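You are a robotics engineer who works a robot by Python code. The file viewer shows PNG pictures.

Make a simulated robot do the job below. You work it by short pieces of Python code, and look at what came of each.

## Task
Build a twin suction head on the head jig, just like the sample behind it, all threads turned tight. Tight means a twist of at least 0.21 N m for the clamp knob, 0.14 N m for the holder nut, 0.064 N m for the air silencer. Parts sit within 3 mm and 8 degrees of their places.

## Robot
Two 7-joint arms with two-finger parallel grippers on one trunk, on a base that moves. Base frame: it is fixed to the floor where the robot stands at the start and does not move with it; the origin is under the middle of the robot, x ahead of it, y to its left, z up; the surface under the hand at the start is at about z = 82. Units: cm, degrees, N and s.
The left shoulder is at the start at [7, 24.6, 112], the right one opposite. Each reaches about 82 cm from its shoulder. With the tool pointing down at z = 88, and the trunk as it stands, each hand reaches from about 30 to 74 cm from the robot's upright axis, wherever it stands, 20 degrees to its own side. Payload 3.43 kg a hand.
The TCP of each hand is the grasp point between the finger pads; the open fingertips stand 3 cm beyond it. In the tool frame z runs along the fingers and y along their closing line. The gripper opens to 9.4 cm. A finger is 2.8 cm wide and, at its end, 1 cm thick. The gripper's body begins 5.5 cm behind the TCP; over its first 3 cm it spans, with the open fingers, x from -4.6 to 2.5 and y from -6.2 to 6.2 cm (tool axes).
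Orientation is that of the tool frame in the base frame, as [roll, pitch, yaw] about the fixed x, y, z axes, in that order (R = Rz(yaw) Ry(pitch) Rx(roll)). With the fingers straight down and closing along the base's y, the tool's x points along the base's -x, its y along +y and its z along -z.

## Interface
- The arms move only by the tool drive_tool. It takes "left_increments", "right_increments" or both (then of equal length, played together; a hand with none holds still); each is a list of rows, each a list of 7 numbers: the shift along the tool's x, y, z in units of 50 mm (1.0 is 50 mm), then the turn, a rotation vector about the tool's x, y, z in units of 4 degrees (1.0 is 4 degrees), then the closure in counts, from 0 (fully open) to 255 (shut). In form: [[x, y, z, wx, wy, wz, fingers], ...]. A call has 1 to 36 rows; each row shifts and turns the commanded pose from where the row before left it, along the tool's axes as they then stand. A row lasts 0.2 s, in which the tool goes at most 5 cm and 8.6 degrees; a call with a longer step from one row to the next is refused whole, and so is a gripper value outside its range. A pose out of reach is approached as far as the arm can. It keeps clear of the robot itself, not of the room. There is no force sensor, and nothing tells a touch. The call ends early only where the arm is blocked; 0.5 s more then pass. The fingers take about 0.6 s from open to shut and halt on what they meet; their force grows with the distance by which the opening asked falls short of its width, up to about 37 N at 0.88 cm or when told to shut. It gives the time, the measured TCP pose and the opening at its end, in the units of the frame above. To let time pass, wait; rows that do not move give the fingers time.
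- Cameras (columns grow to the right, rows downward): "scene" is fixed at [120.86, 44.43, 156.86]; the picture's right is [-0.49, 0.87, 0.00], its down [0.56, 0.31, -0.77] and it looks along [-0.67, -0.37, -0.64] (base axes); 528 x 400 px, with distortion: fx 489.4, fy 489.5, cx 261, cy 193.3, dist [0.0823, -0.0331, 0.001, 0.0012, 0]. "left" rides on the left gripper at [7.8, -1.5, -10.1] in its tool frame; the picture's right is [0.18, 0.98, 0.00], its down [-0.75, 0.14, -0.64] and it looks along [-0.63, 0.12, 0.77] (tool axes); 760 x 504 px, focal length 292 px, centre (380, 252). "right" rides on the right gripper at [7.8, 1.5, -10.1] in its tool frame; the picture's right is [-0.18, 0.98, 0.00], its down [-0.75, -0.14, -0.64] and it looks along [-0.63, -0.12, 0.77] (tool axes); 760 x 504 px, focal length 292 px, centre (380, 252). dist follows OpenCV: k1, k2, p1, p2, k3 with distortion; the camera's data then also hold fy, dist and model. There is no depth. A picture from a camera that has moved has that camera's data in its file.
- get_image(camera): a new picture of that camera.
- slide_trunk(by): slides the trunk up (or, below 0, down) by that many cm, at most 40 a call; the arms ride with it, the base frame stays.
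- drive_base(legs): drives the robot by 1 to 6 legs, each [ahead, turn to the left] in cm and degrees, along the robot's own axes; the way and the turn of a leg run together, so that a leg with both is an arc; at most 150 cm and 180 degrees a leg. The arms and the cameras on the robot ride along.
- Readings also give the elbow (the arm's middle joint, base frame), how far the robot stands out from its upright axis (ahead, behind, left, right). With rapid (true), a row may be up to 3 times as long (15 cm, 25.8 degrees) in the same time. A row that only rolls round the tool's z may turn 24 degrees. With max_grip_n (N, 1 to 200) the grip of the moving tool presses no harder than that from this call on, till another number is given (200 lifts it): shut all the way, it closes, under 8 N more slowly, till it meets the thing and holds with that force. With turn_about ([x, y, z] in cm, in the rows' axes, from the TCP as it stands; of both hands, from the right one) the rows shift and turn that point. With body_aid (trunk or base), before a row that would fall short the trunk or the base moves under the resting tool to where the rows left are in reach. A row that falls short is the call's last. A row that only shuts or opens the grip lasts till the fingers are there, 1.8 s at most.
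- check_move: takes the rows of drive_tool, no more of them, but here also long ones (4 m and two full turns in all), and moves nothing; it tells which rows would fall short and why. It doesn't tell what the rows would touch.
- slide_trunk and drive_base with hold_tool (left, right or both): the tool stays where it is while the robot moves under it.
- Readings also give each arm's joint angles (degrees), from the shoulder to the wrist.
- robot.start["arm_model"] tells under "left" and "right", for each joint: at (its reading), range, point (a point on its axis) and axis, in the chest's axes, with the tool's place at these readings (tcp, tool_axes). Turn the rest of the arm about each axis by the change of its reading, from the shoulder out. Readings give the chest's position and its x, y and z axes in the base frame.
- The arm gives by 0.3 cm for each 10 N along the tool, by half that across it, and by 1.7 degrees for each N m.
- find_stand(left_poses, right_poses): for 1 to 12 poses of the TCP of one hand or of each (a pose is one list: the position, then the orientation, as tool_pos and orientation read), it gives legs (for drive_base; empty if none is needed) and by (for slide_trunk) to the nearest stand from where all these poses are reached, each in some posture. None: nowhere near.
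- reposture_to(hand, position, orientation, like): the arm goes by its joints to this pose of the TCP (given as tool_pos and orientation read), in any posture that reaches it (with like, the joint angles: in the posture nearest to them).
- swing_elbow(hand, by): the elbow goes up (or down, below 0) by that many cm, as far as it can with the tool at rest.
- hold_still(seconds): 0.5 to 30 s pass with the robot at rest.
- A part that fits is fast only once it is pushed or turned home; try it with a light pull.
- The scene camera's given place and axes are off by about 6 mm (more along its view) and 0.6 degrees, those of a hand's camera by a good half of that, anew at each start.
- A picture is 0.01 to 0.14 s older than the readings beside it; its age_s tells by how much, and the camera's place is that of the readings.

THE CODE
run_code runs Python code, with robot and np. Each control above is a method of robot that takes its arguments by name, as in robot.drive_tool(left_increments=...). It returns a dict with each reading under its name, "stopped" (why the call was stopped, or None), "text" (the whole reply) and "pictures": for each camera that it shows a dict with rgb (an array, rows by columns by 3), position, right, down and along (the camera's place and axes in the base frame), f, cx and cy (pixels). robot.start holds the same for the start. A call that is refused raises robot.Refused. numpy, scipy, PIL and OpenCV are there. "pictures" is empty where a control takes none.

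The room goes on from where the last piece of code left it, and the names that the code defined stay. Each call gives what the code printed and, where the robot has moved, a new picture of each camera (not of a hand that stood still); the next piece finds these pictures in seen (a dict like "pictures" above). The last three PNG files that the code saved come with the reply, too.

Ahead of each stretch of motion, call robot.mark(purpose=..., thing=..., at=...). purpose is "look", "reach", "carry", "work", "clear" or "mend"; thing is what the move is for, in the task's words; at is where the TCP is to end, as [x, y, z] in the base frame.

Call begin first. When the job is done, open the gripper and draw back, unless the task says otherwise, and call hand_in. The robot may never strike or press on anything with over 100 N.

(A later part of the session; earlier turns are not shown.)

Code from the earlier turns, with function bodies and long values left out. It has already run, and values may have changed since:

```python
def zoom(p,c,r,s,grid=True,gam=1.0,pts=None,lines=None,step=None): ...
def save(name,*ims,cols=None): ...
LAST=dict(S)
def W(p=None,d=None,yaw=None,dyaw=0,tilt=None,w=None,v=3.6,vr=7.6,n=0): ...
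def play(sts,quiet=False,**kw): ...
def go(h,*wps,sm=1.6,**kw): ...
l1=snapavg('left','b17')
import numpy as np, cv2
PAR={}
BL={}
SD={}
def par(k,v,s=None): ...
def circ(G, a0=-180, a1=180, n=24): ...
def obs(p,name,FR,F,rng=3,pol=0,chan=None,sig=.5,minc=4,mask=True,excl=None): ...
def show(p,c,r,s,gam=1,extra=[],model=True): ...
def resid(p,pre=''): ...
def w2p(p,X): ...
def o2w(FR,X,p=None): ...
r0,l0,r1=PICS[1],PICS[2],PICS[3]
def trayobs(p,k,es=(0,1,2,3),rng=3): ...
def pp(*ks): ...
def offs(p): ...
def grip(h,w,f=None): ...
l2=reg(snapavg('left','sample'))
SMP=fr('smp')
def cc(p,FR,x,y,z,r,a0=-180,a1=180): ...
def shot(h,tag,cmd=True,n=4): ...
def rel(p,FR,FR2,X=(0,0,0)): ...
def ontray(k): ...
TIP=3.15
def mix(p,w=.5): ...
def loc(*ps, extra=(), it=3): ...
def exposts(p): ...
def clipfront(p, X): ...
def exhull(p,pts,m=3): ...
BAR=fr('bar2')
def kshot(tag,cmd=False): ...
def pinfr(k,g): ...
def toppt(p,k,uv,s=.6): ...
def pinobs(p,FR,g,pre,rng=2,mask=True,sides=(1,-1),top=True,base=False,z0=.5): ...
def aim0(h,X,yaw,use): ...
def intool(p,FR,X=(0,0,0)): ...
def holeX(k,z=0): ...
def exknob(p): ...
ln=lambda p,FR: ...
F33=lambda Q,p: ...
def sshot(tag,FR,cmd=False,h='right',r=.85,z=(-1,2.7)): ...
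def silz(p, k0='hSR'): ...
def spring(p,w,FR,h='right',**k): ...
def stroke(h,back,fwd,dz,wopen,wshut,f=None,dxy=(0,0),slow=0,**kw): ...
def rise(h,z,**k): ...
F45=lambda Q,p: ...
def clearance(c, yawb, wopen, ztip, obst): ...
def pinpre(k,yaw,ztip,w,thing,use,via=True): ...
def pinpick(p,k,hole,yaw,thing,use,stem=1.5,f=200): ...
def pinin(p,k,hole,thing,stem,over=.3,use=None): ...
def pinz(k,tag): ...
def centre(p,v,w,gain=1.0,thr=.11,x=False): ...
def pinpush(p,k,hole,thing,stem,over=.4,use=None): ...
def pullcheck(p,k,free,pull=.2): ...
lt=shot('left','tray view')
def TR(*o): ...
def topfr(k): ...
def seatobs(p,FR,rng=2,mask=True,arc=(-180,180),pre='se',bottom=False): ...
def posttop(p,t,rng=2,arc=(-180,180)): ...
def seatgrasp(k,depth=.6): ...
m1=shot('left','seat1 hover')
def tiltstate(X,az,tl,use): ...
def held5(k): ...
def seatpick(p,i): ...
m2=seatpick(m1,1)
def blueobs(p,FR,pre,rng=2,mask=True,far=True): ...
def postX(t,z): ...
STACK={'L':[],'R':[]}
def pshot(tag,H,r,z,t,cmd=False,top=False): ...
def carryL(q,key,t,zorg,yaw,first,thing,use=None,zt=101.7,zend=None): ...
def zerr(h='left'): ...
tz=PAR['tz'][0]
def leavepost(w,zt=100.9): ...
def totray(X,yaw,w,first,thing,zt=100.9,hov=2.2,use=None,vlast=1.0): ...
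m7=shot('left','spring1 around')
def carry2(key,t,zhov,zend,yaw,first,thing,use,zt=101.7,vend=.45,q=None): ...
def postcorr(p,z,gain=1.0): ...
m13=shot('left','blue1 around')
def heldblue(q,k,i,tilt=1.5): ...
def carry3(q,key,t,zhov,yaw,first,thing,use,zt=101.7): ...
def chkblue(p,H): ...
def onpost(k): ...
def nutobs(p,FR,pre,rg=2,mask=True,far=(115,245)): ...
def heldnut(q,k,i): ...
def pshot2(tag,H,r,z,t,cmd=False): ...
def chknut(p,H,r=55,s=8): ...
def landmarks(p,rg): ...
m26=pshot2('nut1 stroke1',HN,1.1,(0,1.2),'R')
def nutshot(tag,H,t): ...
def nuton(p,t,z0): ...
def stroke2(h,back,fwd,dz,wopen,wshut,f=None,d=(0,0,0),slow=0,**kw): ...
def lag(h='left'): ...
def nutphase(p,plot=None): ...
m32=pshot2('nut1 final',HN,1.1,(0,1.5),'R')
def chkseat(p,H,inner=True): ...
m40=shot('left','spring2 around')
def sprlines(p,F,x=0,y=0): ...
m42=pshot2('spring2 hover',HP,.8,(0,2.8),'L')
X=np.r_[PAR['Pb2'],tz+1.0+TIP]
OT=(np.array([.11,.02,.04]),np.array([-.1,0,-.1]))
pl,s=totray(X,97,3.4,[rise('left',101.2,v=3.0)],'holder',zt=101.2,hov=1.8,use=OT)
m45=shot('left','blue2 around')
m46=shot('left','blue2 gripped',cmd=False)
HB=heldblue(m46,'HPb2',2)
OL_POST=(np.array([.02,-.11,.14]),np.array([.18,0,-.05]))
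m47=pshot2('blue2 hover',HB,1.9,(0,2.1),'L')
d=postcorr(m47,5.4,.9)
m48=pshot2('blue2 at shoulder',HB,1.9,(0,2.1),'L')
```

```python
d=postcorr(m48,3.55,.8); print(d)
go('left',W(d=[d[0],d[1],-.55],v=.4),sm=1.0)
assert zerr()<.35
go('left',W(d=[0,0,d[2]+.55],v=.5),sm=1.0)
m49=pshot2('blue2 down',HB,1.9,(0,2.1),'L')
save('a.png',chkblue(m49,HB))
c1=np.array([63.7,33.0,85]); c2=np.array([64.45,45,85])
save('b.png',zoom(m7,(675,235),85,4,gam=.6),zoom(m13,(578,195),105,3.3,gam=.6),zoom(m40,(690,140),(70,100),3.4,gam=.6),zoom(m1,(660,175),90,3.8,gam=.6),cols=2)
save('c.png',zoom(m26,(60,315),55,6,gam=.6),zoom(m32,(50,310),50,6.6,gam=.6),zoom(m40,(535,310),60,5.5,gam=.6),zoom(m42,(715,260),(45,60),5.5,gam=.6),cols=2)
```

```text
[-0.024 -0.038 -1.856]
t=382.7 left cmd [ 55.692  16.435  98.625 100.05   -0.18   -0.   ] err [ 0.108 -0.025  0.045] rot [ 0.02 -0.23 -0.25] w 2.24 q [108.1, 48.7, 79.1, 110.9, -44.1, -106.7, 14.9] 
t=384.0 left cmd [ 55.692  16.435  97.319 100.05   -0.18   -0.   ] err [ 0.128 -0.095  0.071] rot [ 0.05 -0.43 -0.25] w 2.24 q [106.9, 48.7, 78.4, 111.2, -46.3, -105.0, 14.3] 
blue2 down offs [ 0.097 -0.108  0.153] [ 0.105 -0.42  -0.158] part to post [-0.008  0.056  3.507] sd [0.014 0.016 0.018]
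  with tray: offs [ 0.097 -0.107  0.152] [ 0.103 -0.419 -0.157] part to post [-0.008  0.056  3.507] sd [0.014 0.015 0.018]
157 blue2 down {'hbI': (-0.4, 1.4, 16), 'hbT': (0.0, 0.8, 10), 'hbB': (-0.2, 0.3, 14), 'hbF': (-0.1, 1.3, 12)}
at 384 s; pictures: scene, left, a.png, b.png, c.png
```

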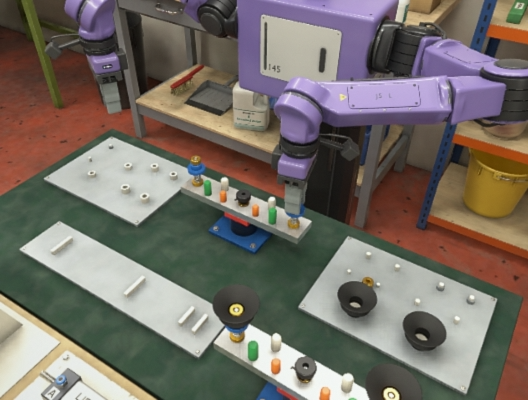

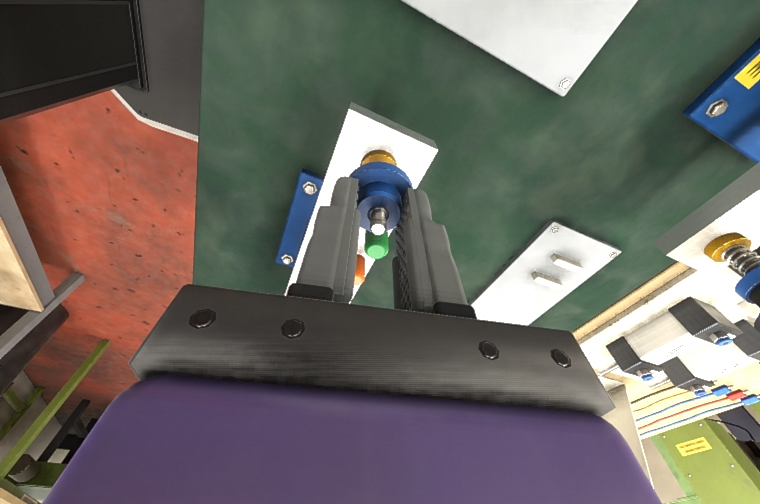

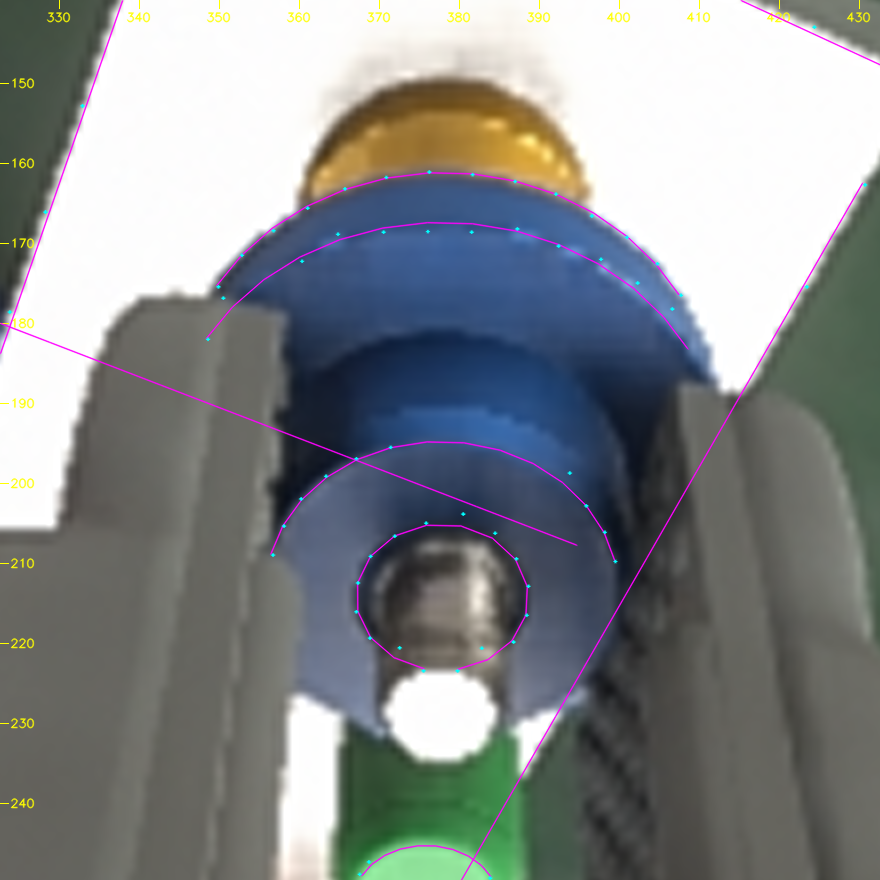

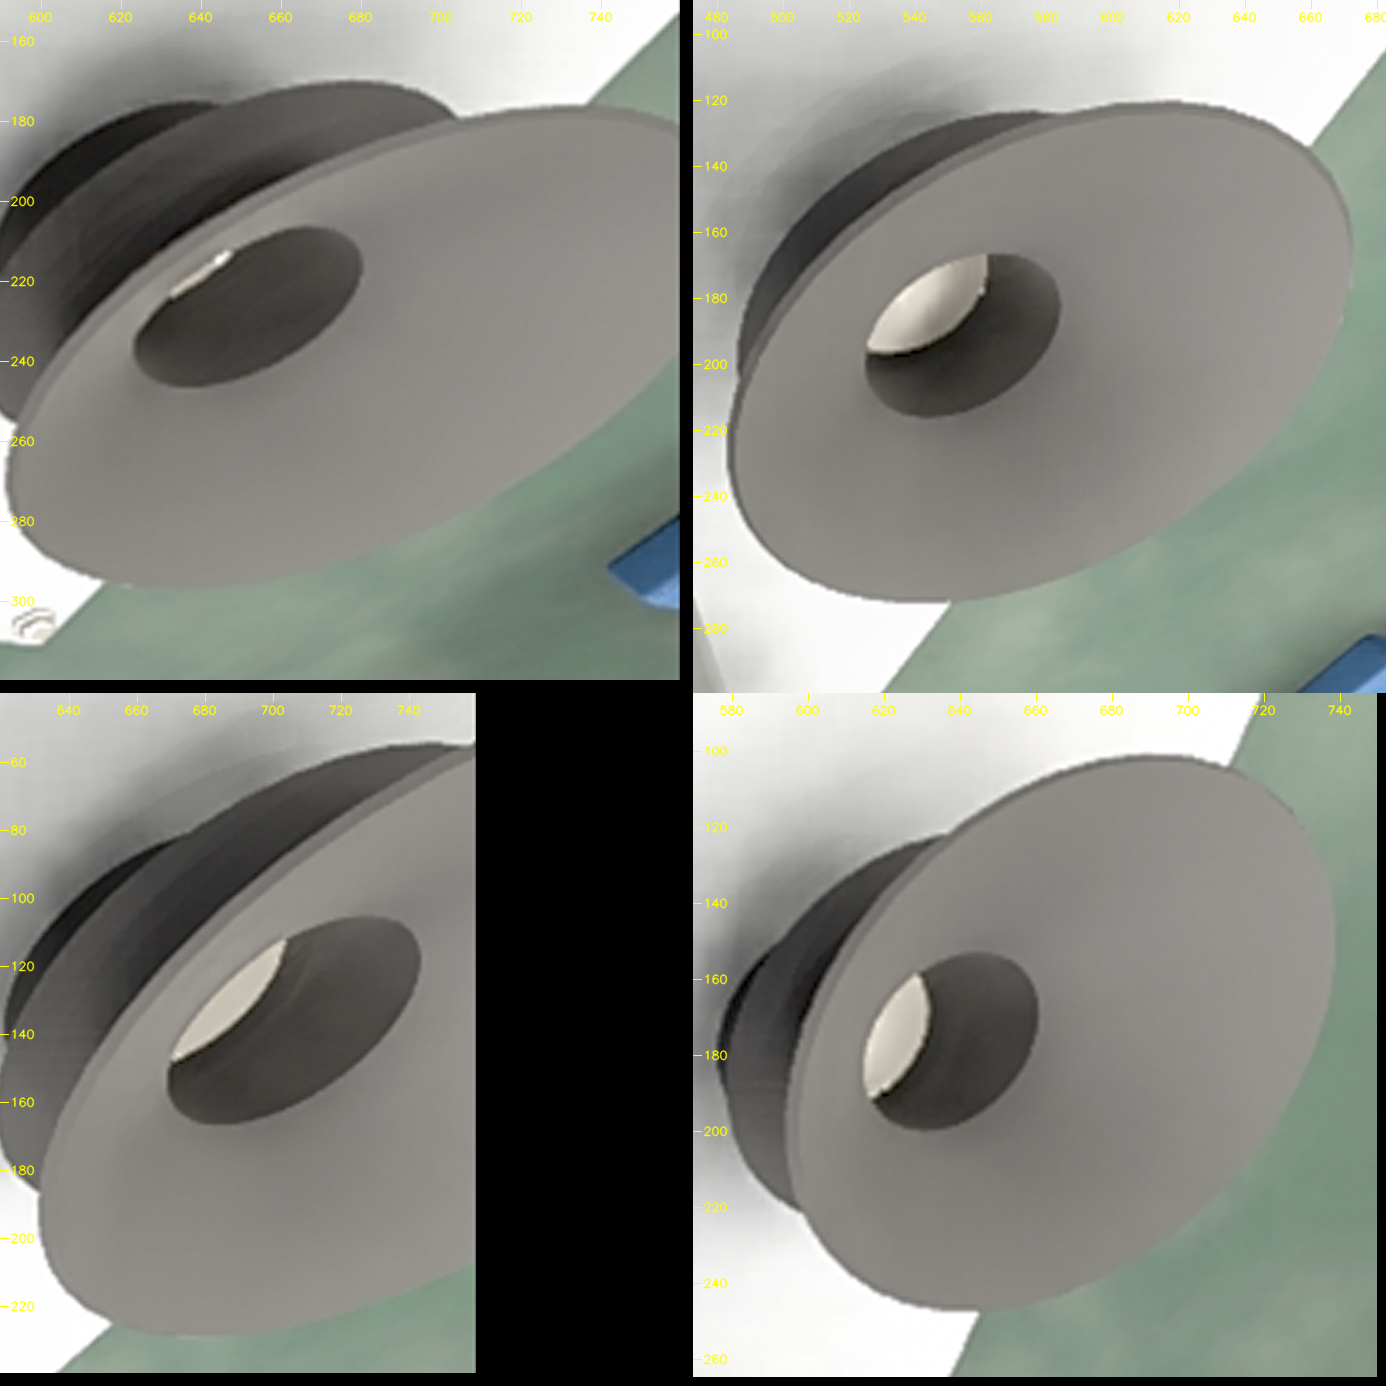

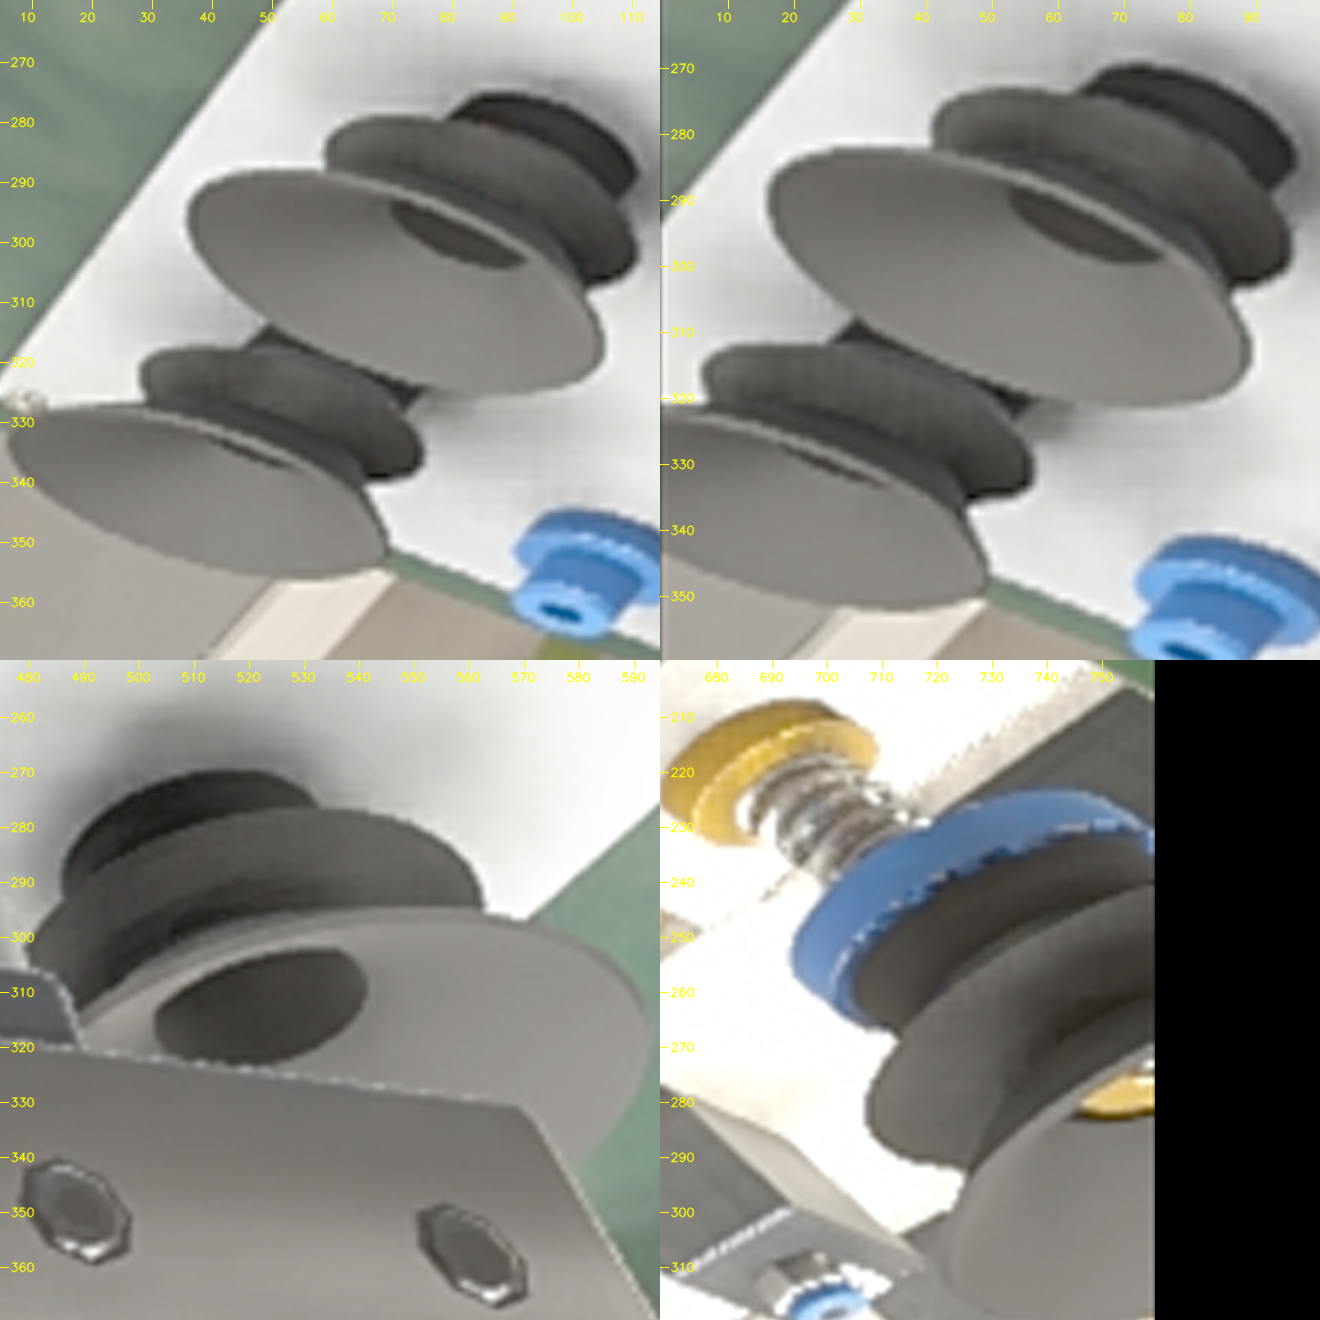

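```python
par('Gc',[3.35,4.1,1.22,2.55,2.4,1.7,1.62],[.3,.4,.2,.4,.3,.4,.2]); par('Pc1',[63.7,33.0],.4); par('Pc2',[64.45,45.0],.4)
CUPV=[(m7,1),(m40,1),(m40,2),(m13,2),(m1,2),(m26,1),(lt,2),(lt,1)]
def cuplines(p,F):
    g=PAR['Gc']; return [cc(p,F,0,0,g[1],g[0]),cc(p,F,0,0,g[3],g[2]),cc(p,F,0,0,g[5],g[4],-100,100),cc(p,F,0,0,0,g[6],-90,90)]
def cupview(p,F,z=3):
    L=cuplines(p,F); u=np.vstack(L); c=(u.max(0)+u.min(0))/2; r=int((u.max(0)-u.min(0)).max()/2+10); return zoom(p,c,r,440/(2*r),gam=.6,lines=L)
save('a.png',*[cupview(p,ontray('Pc%d'%i)) for p,i in CUPV],cols=4)
```

```text
at 384 s; pictures: a.png
```

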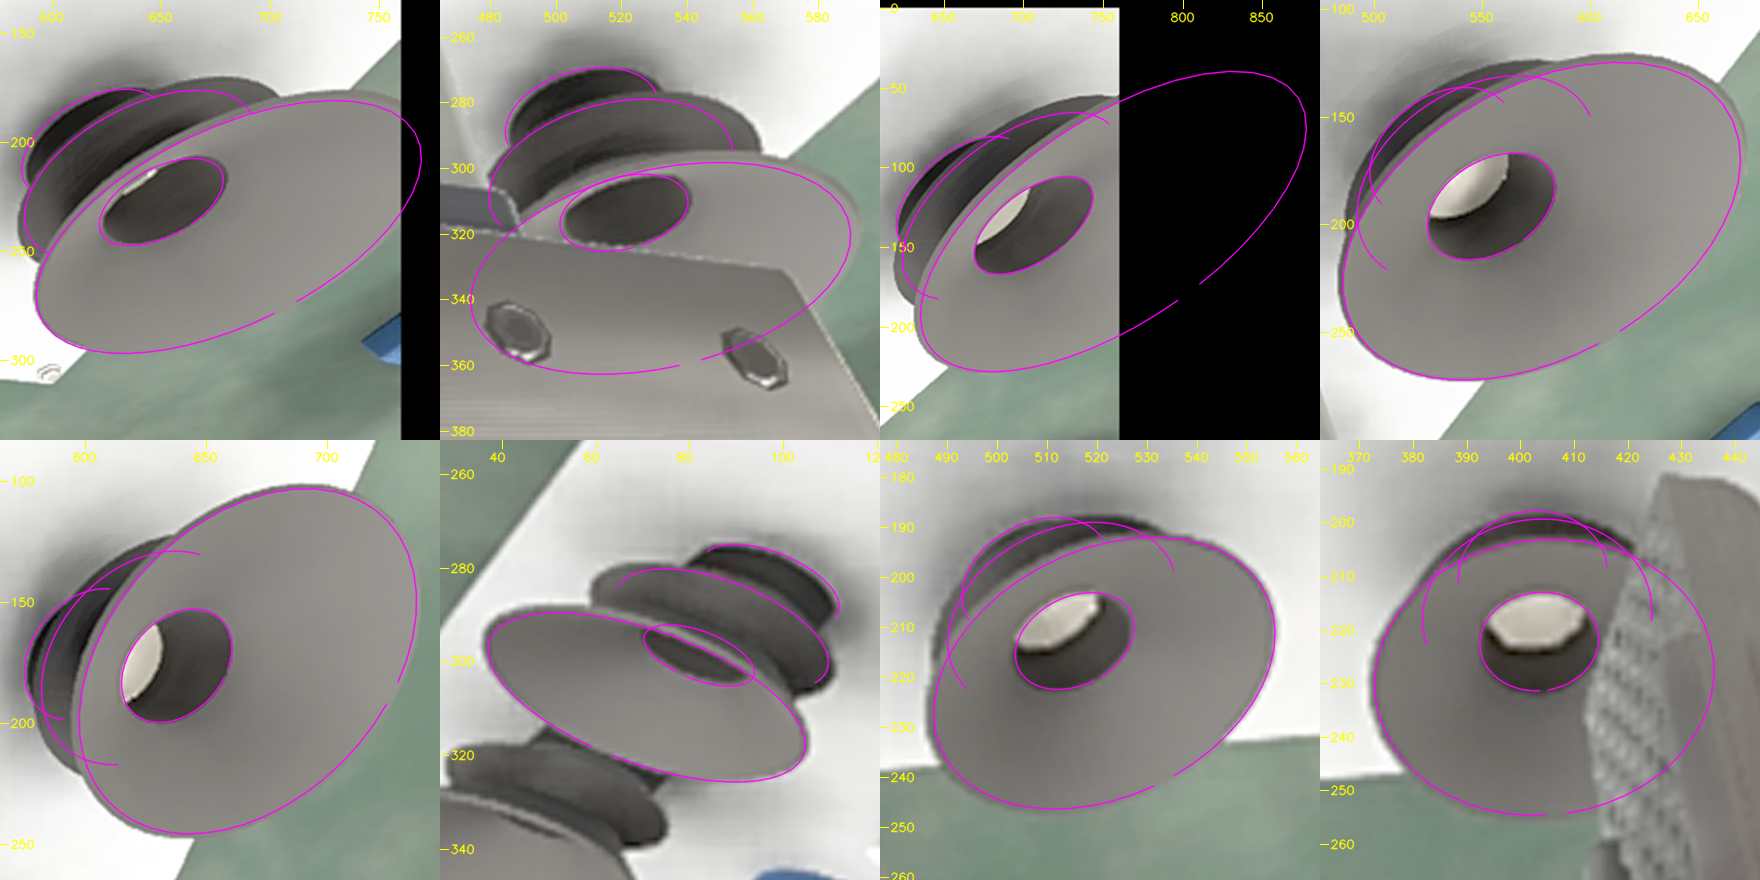

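```python
par('Gc',[3.42,4.07,1.23,2.55,2.62,1.85,1.62],[.3,.4,.2,.4,.3,.4,.2])
def cupobs(p,F,pre,rg=3,mask=True,bulge=True,neck=False,arcs=((-180,180),)):
    for i,(a0,a1) in enumerate(arcs): obs(p,pre+'R%d'%i,F,circ(lambda Q:(0,0,Q['Gc'][1],Q['Gc'][0]),a0,a1,int(abs(a1-a0)/9)),rg,mask=mask,sig=.7)
    obs(p,pre+'I',F,circ(lambda Q:(0,0,Q['Gc'][3],Q['Gc'][2]),n=24),rg,pol=1,mask=mask,sig=.5)
    if bulge: obs(p,pre+'U',F,circ(lambda Q:(0,0,Q['Gc'][5],Q['Gc'][4]),-bulge,bulge,16),rg,pol=1,mask=mask,sig=.9)
    if neck: obs(p,pre+'N',F,circ(lambda Q:(0,0,0,Q['Gc'][6]),-neck,neck,10),rg,pol=1,mask=mask,sig=.9)
spec=[(m7,1,80,60),(m40,1,85,70),(m40,2,70,40),(m13,2,45,0),(m1,2,55,0),(m2,2,55,0),(lt,2,40,0),(lt,1,25,0)]
for rg in(4,2.5,2):
    for p,i,b,nk in spec: cupobs(p,ontray('Pc%d'%i),'c%d'%i,rg,bulge=b,neck=nk)
    loc(m7,m40,m13,m1,m2,lt,extra=['Gc','Pc1','Pc2'])
pp('Gc','Pc1','Pc2')
for p in(m7,m40,m13,m1,m2,lt): resid(p,'c')
save('a.png',*[cupview(p,ontray('Pc%d'%i)) for p,i in CUPV],cols=4)
# the sample's cups
print(PAR['smp'],PAR['sz'])
def smpcup(s,z):
    def f(Q,p):
        o,R=SMP(Q,p); return o+R@np.array([0,s*12,z]),R
    return f
ims=[]
for p in(l0,l1,l2,m42):
    for s in(1,-1):
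        u=w2p(p,o2w(smpcup(s,4.25),[0,0,2]))
        if 0<u[0]<760 and 0<u[1]<330: ims.append(cupview(p,smpcup(s,4.25)))
save('b.png',*ims,cols=4)
```

```text
Gc [3.495 3.986 1.23  2.485 2.783 1.866 1.621] +- [0.004 0.012 0.003 0.013 0.02  0.039 0.017]
Pc1 [63.833 33.009] +- [0.015 0.011]
Pc2 [64.526 44.975] +- [0.012 0.005]
114 spring1 around {'camread': (0.2, 0.6, 6), 'cmd': (-0.3, 0.6, 6), 'c1R0': (-0.3, 0.5, 31), 'c1I': (0.2, 1.0, 24), 'c1U': (-0.0, 0.6, 11), 'c1N': (-0.0, 0.3, 10)}
148 spring2 around {'camread': (0.3, 0.5, 6), 'cmd': (-0.2, 0.7, 6), 'c1R0': (-0.0, 0.9, 12), 'c1I': (1.3, 1.4, 10), 'c1U': (0.0, 0.1, 5), 'c1N': (0.1, 0.2, 6), 'c2R0': (0.1, 0.8, 22), 'c2I': (-0.1, 0.9, 24), 'c2U': (0.2, 0.2, 10), 'c2N': (0.0, 0.2, 10)}
120 blue1 around {'camread': (-0.2, 0.3, 6), 'cmd': (-0.2, 0.6, 6), 'c2R0': (0.1, 0.3, 36), 'c2I': (0.1, 1.5, 23), 'c2U': (0.0, 0.1, 16)}
107 seat1 hover {'camread': (0.1, 0.3, 6), 'cmd': (0.1, 0.7, 6), 'c2R0': (0.1, 0.6, 36), 'c2I': (0.0, 1.5, 23), 'c2U': (0.0, 0.8, 12)}
108 seat1 gripped {'camread': (0.1, 0.6, 6), 'c2R0': (0.0, 0.8, 28), 'c2I': (-0.1, 0.9, 24), 'c2U': (0.1, 0.8, 10)}
106 tray view {'camread': (0.2, 0.7, 6), 'cmd': (-0.5, 0.8, 6), 'c2R0': (0.0, 0.5, 34), 'c2I': (-0.0, 1.5, 21), 'c2U': (-0.3, 0.6, 16), 'c1R0': (-0.1, 0.7, 24), 'c1I': (0.2, 1.8, 16), 'c1U': (0.1, 0.1, 16)}
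[83.766 31.812 89.668 -3.408] [6.845 3.321 2.332 2.638 2.4  ]
at 384 s; pictures: a.png, b.png
```

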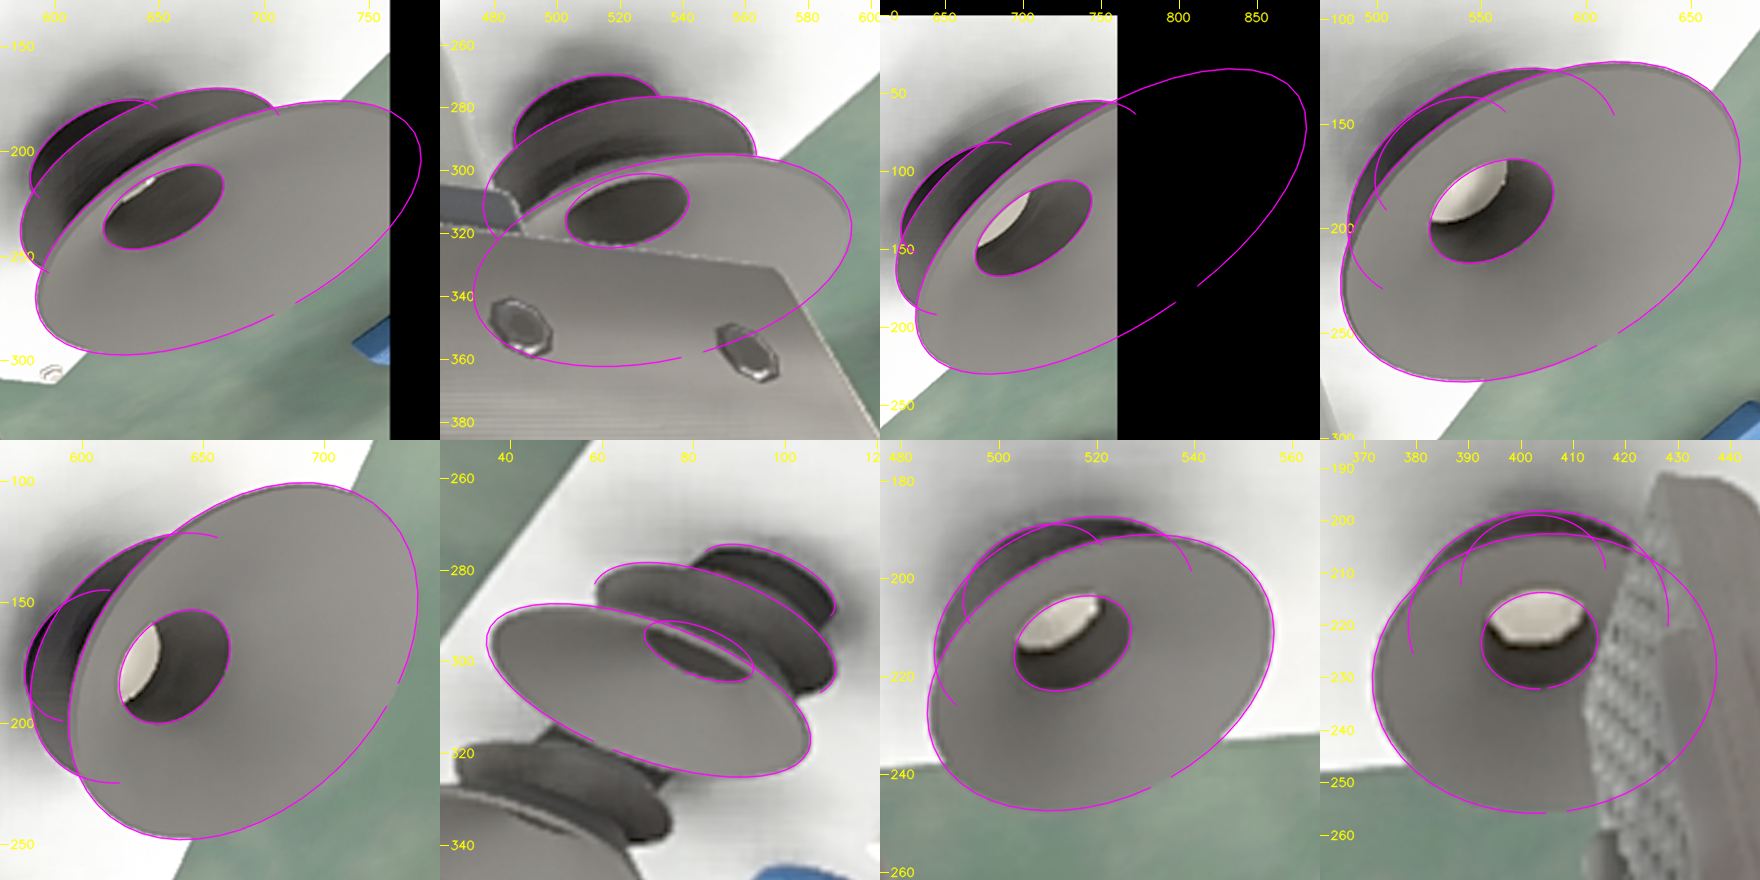

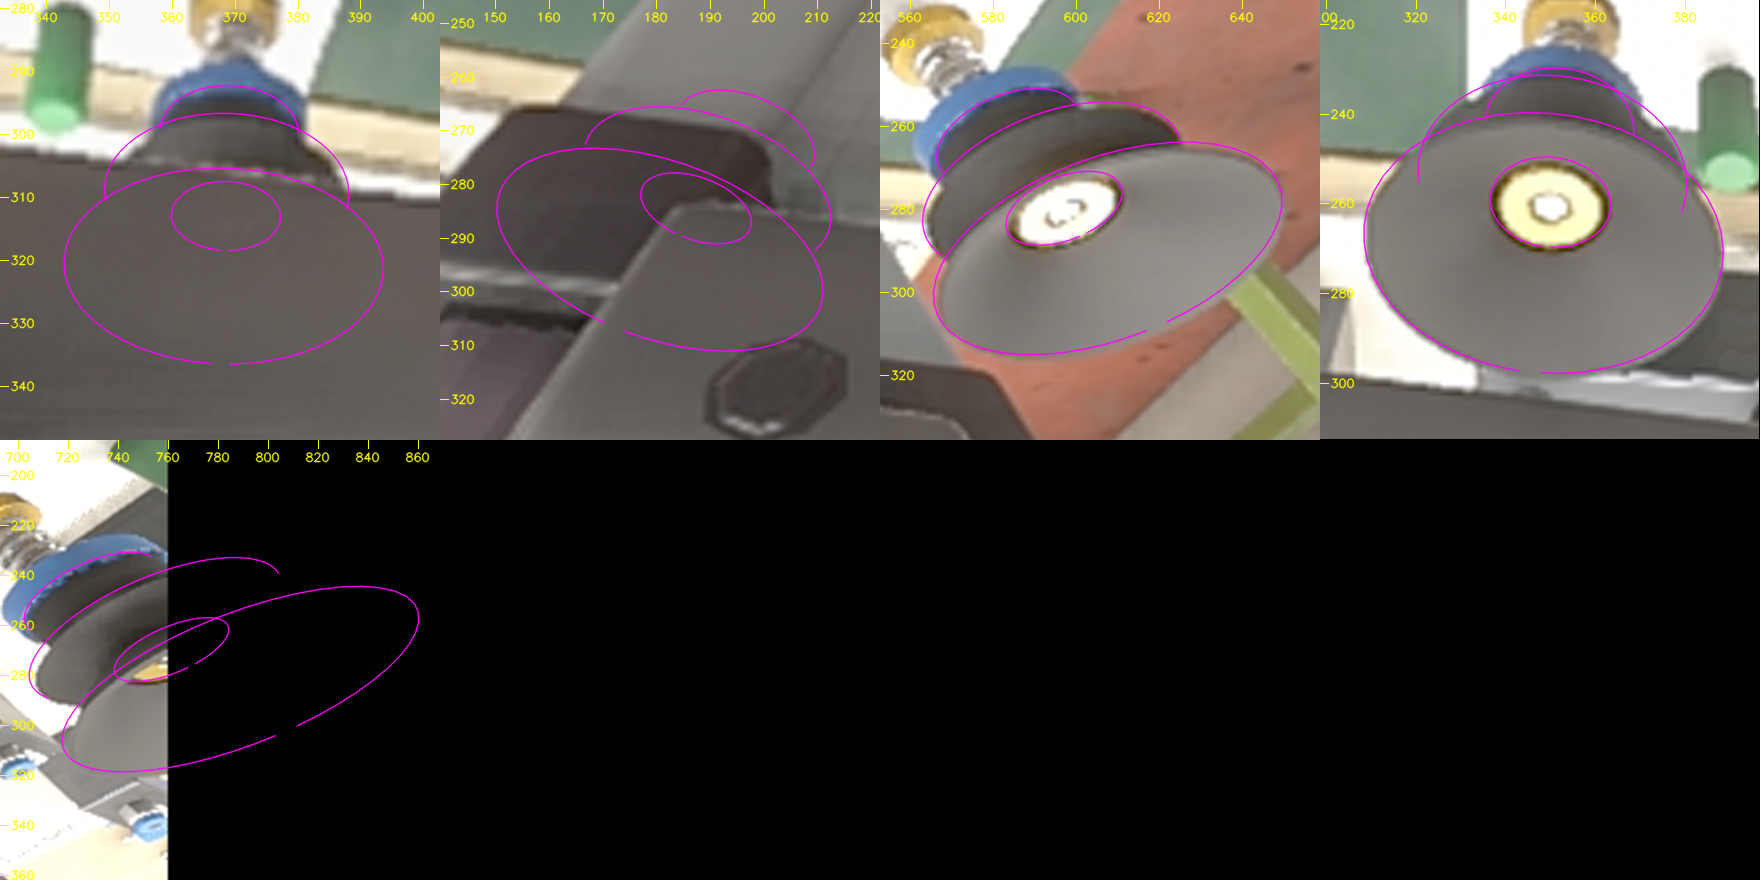

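```python
robot.mark(purpose='clear',thing='blue holder',at=[55.7,16.4,101.2])
grip('left',3.1)
STACK['L']+= [(1.85,3.45,4.25),(1.22,4.2,5.6)]
m50=pshot2('blue2 free',lambda Q,p:(postX('L',3.5),np.eye(3)),1.9,(0,2.1),'L'); m50.pop('excl',None)
par('zbL',[0,12,3.5],[.04,.04,.2])
for rg in(3,2): blueobs(m50,onpost('zbL'),'bL',rg); [BL.pop((m50['id'],k),None) for k in('bLF','bLI')]; loc(m50,extra=['zbL'])
pp('zbL')
X=np.r_[PAR['Pc1'],tz+4.0+1.9]
pl,s=totray(X,88,8.3,[rise('left',101.2,v=2.5)],'cup',zt=101.2,hov=1.8,use=OT)
robot.mark(purpose='reach',thing='suction cup',at=list(s[:3])); play({'left':pl})
m51=shot('left','cup1 around')
for rg in(4,2):
    trayobs(m51,'trayL',rng=rg); cupobs(m51,ontray('Pc1'),'c1',rg,bulge=0); cupobs(m51,ontray('Pc2'),'c2',rg,bulge=0); loc(m51,extra=['Pc1'] if rg==2 else [])
print(offs(m51),intool(m51,ontray('Pc1')),SD['p%d'%m51['id']]); resid(m51)
save('a.png',show(m51,(378,215),110,4,gam=.7),show(m50,(378,195),55,8))
```

```text
t=384.5 left cmd [ 55.692  16.435  97.319 100.05   -0.18   -0.   ] err [ 0.098 -0.135  0.091] rot [ 0.05 -0.43 -0.25] w 3.14 q [106.8, 48.7, 78.3, 111.3, -46.5, -104.9, 14.3] 
blue2 free offs [ 0.126 -0.096  0.053] [ 0.156 -0.339 -0.163] part to post [-0.  -0.   3.5] sd [0.014 0.016 0.019]
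  with tray: offs [ 0.126 -0.095  0.053] [ 0.148 -0.336 -0.16 ] part to post [-0.  -0.   3.5] sd [0.014 0.016 0.019]
zbL [-0.006 12.034  3.483] +- [0.019 0.029 0.073]
12 every row is in reach
t=387.4 left cmd [63.723 32.989 88.49  88.1    0.1    0.   ] err [ 0.177 -0.049  0.19 ] rot [-0.1 -0.   0.2] w 8.26 q [91.1, 58.9, 81.8, 90.4, -58.9, -99.5, -29.6] 
(array([ 0.186, -0.004,  0.167]), array([-0.116, -0.035,  0.138])) [ 0.021 -0.077  6.027] [0.009 0.011 0.013 0.056 0.046 0.059]
159 cup1 around {'camread': (0.1, 0.4, 6), 'cmd': (0.3, 1.1, 6), 'trayL0': (-0.1, 0.1, 11), 'trayL2': (0.1, 0.1, 13), 'trayL3': (0.2, 0.2, 14), 'c1R0': (0.1, 0.5, 40), 'c1I': (0.1, 1.5, 22)}
at 387 s; pictures: scene, left, a.png
```

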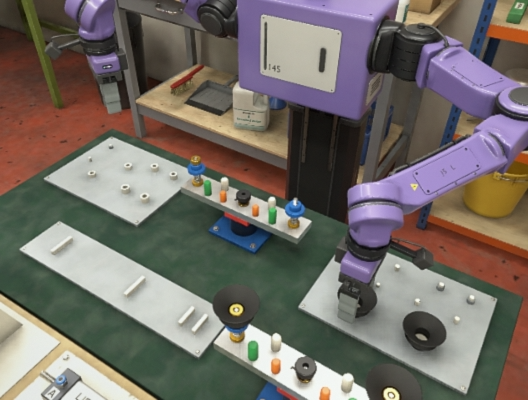

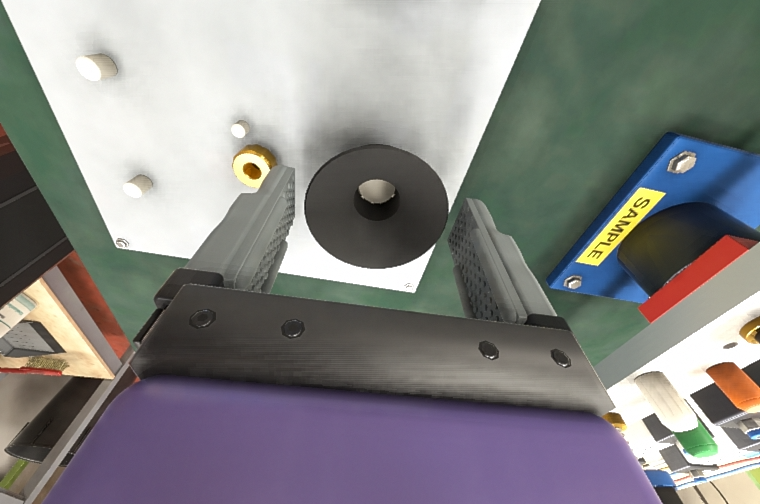

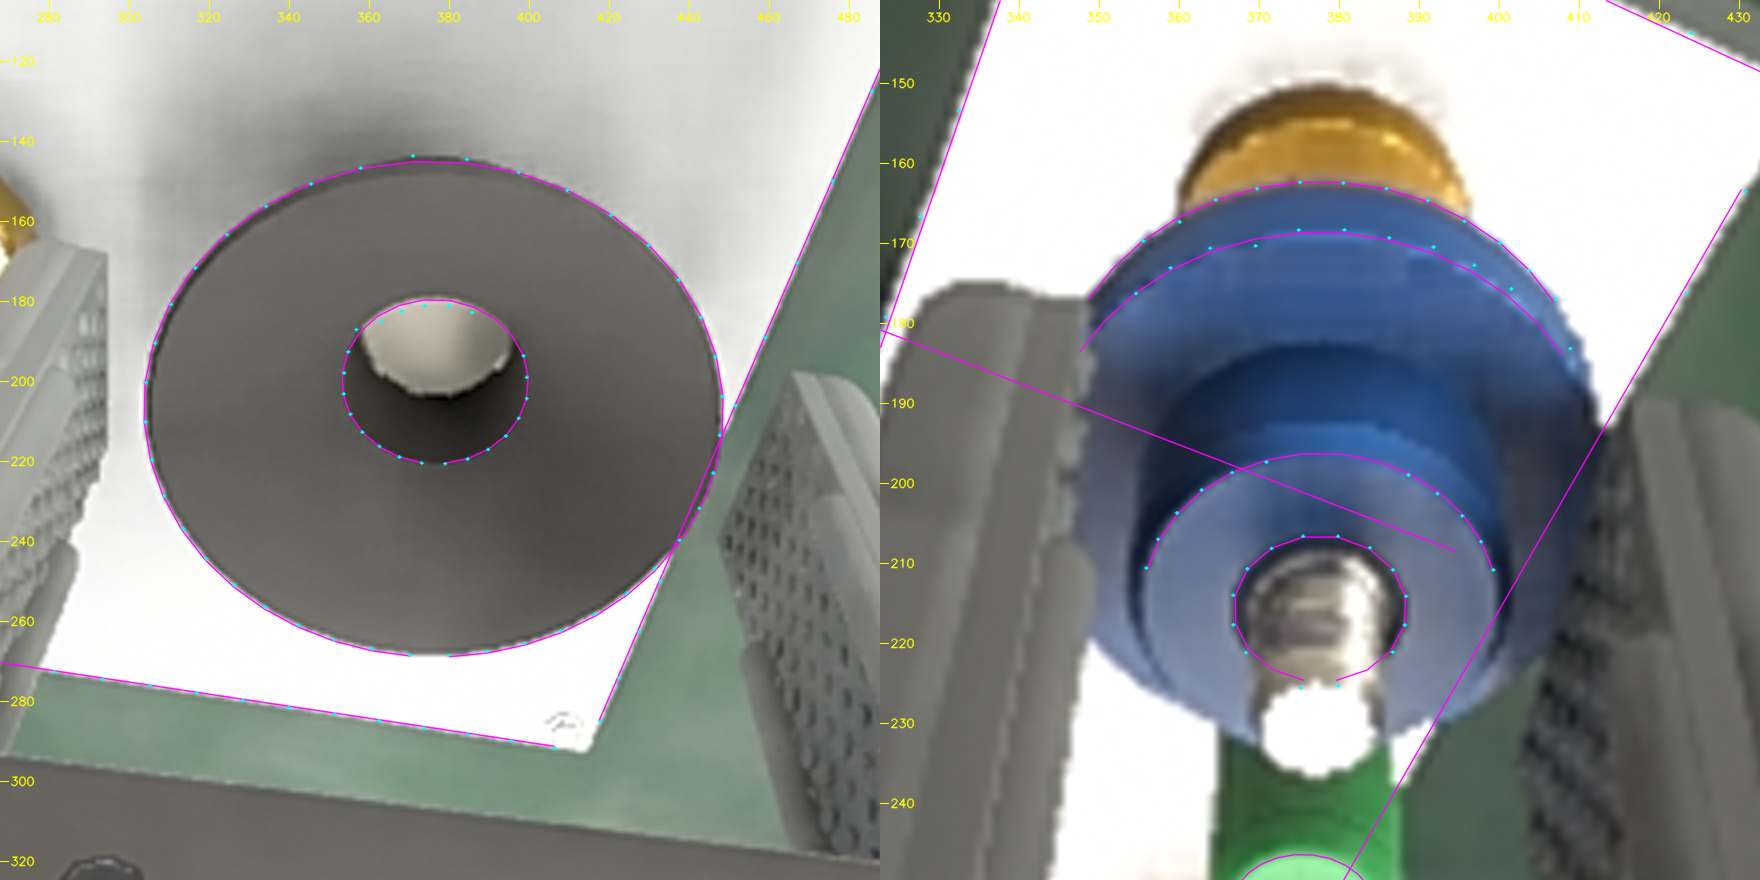

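```python
grip('left',6.15)
m52=shot('left','cup1 gripped',cmd=False)
for rg in(4,2): trayobs(m52,'trayL',rng=rg); loc(m52)
def cupheldobs(p,H,rg,pre='hc'):
    for i,(a0,a1) in enumerate(((-62,62),(120,240))): obs(p,pre+'R%d'%i,H,circ(lambda Q:(0,0,Q['Gc'][1]-(.08 if i==0 else -.0),Q['Gc'][0]),a0,a1,16) if False else circ((lambda Q:(0,0,Q['Gc'][1]-.08,Q['Gc'][0])) if i==0 else (lambda Q:(0,0,Q['Gc'][1],Q['Gc'][0])),a0,a1,16),rg,mask=False,sig=.7)
    obs(p,pre+'I',H,circ(lambda Q:(0,0,Q['Gc'][3],Q['Gc'][2]),65,295,18),rg,pol=1,mask=False,sig=.4)
def heldcup(q,k,i):
    v=intool(q,ontray('Pc%d'%i)); print(offs(q),v); par(k,np.r_[v[0],-.0,v[2],0,0],[.15,.1,.04,1.5,1.5]); H=held5(k)
    for rg in(3,2): cupheldobs(q,H,rg); loc(q,extra=[k])
    pp(k); resid(q,'hc'); return H
HC=heldcup(m52,'HPc1',1)
save('a.png',show(m52,(378,210),90,5,gam=.7))
```

```text
t=388.4 left cmd [63.723 32.989 88.49  88.1    0.1    0.   ] err [ 0.177 -0.049  0.18 ] rot [-0.1  0.1  0.2] w 6.78 q [91.1, 58.9, 81.7, 90.3, -58.9, -99.5, -29.6] 
(array([ 0.201, -0.04 ,  0.142]), array([-0.099,  0.029,  0.156])) [ 0.055 -0.087  6.002]
HPc1 [ 0.025 -0.01   6.026  0.239  0.066] +- [0.031 0.016 0.03  0.314 0.314]
160 cup1 gripped {'hcR0': (0.1, 0.6, 16), 'hcR1': (0.0, 0.2, 16), 'hcI': (0.0, 0.3, 18)}
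at 388 s; pictures: scene, left, a.png
```

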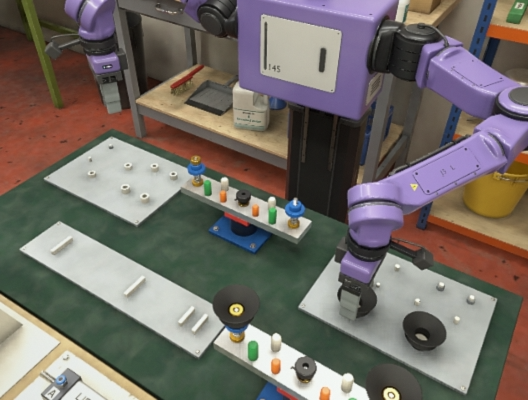

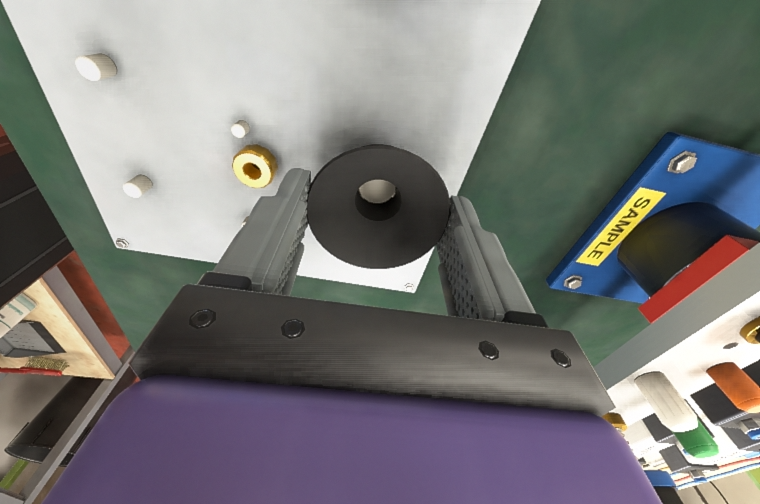

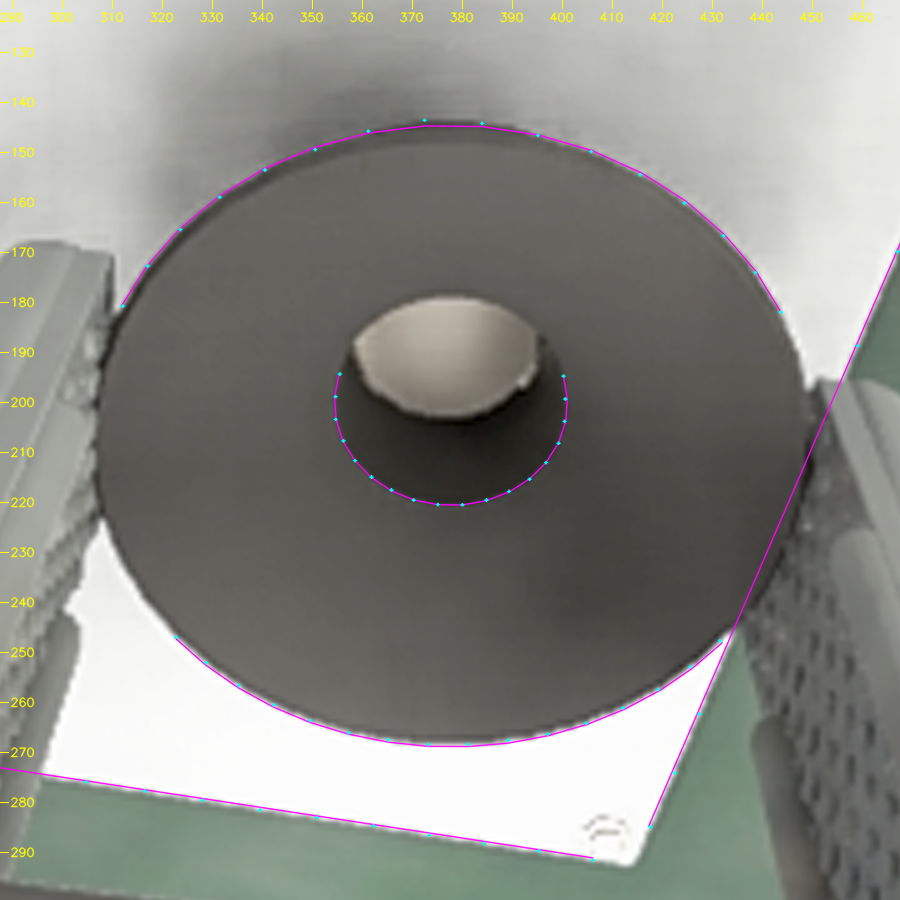

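```python
OR_POST=(np.array([.08,-.04,.14]),np.array([.02,.05,0.1]))
carry3(m52,'HPc1','R',7.15,80,[W(d=[0,0,1.9],v=.8),W(d=[0,0,3.5],v=2.6)],'suction cup',OR_POST,zt=103.9)
def cupshot(tag,k,t):
    H=held5(k); p=pshot2(tag,H,3.5,(1.0,4.05),t); k2='hc%d'%p['id']; par(k2,PAR[k],[.3,.1,.04,4,4]); H2=held5(k2)
    for rg in(4,2): cupheldobs(p,H2,rg); loc(p,extra=[k2])
    d,a=rel(p,H2,BAR); d=d-[0,12 if t=='L' else -12,0]; p['d']=d; p['k']=k2
    ax=BAR(PAR,p)[1].T@H2(PAR,p)[1][:,2]
    print('  cup in hand',PAR[k2],'to post',d,'lean',np.degrees(ax[:2]),'w',LAST['left_gripper_width']); resid(p,'hc'); return p
m53=cupshot('cup1 hover','HPc1','R'); resid(m53)
save('a.png',show(m53,(378,150),150,3,gam=.7))
```

```text
21 every row is in reach
t=393.1 left cmd [ 54.34   -7.584 102.769  79.9    -0.02   -0.05 ] err [-0.01  -0.106  0.161] rot [ 0.14  0.13 -0.2 ] w 6.78 q [110.0, 5.2, 84.3, 82.9, -35.2, -108.0, 11.1] 
cup1 hover offs [-0.031 -0.151  0.229] [ 0.033  0.089 -0.127] part to post [-0.109 -0.116  7.239] sd [0.015 0.017 0.032]
  with tray: offs [-0.03  -0.154  0.222] [ 0.044  0.082 -0.107] part to post [-0.107 -0.118  7.232] sd [0.015 0.016 0.03 ]
  cup in hand [ 0.027 -0.011  6.03   0.27   0.121] to post [-0.107 -0.116  7.228] lean [ 0.228 -0.186] w 6.78
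161 cup1 hover {'hcR0': (0.0, 0.8, 16), 'hcR1': (0.1, 0.1, 16), 'hcI': (-0.1, 0.2, 18)}
161 cup1 hover {'camread': (0.1, 0.5, 6), 'barE0': (0.1, 0.3, 8), 'barE2': (-0.2, 0.2, 5), 'jigE0': (-0.1, 1.1, 2), 'jigE2': (0.1, 0.0, 2), 'jigE3': (1.1, 0.3, 2), 'trayB0': (0.2, 0.1, 13), 'trayB2': (0.1, 0.1, 17), 'tophGR': (-0.0, 0.4, 10), 'topfhGR': (0.3, 0.1, 10), 'tophOR': (-0.2, 0.1, 6), 'topfhOR': (-0.5, 0.1, 5), 'trayR0': (-0.3, 0.0, 3), 'hcR0': (0.0, 0.8, 16), 'hcR1': (0.1, 0.1, 16), 'hcI': (-0.1, 0.2, 18)}
at 393 s; pictures: scene, left, a.png
```

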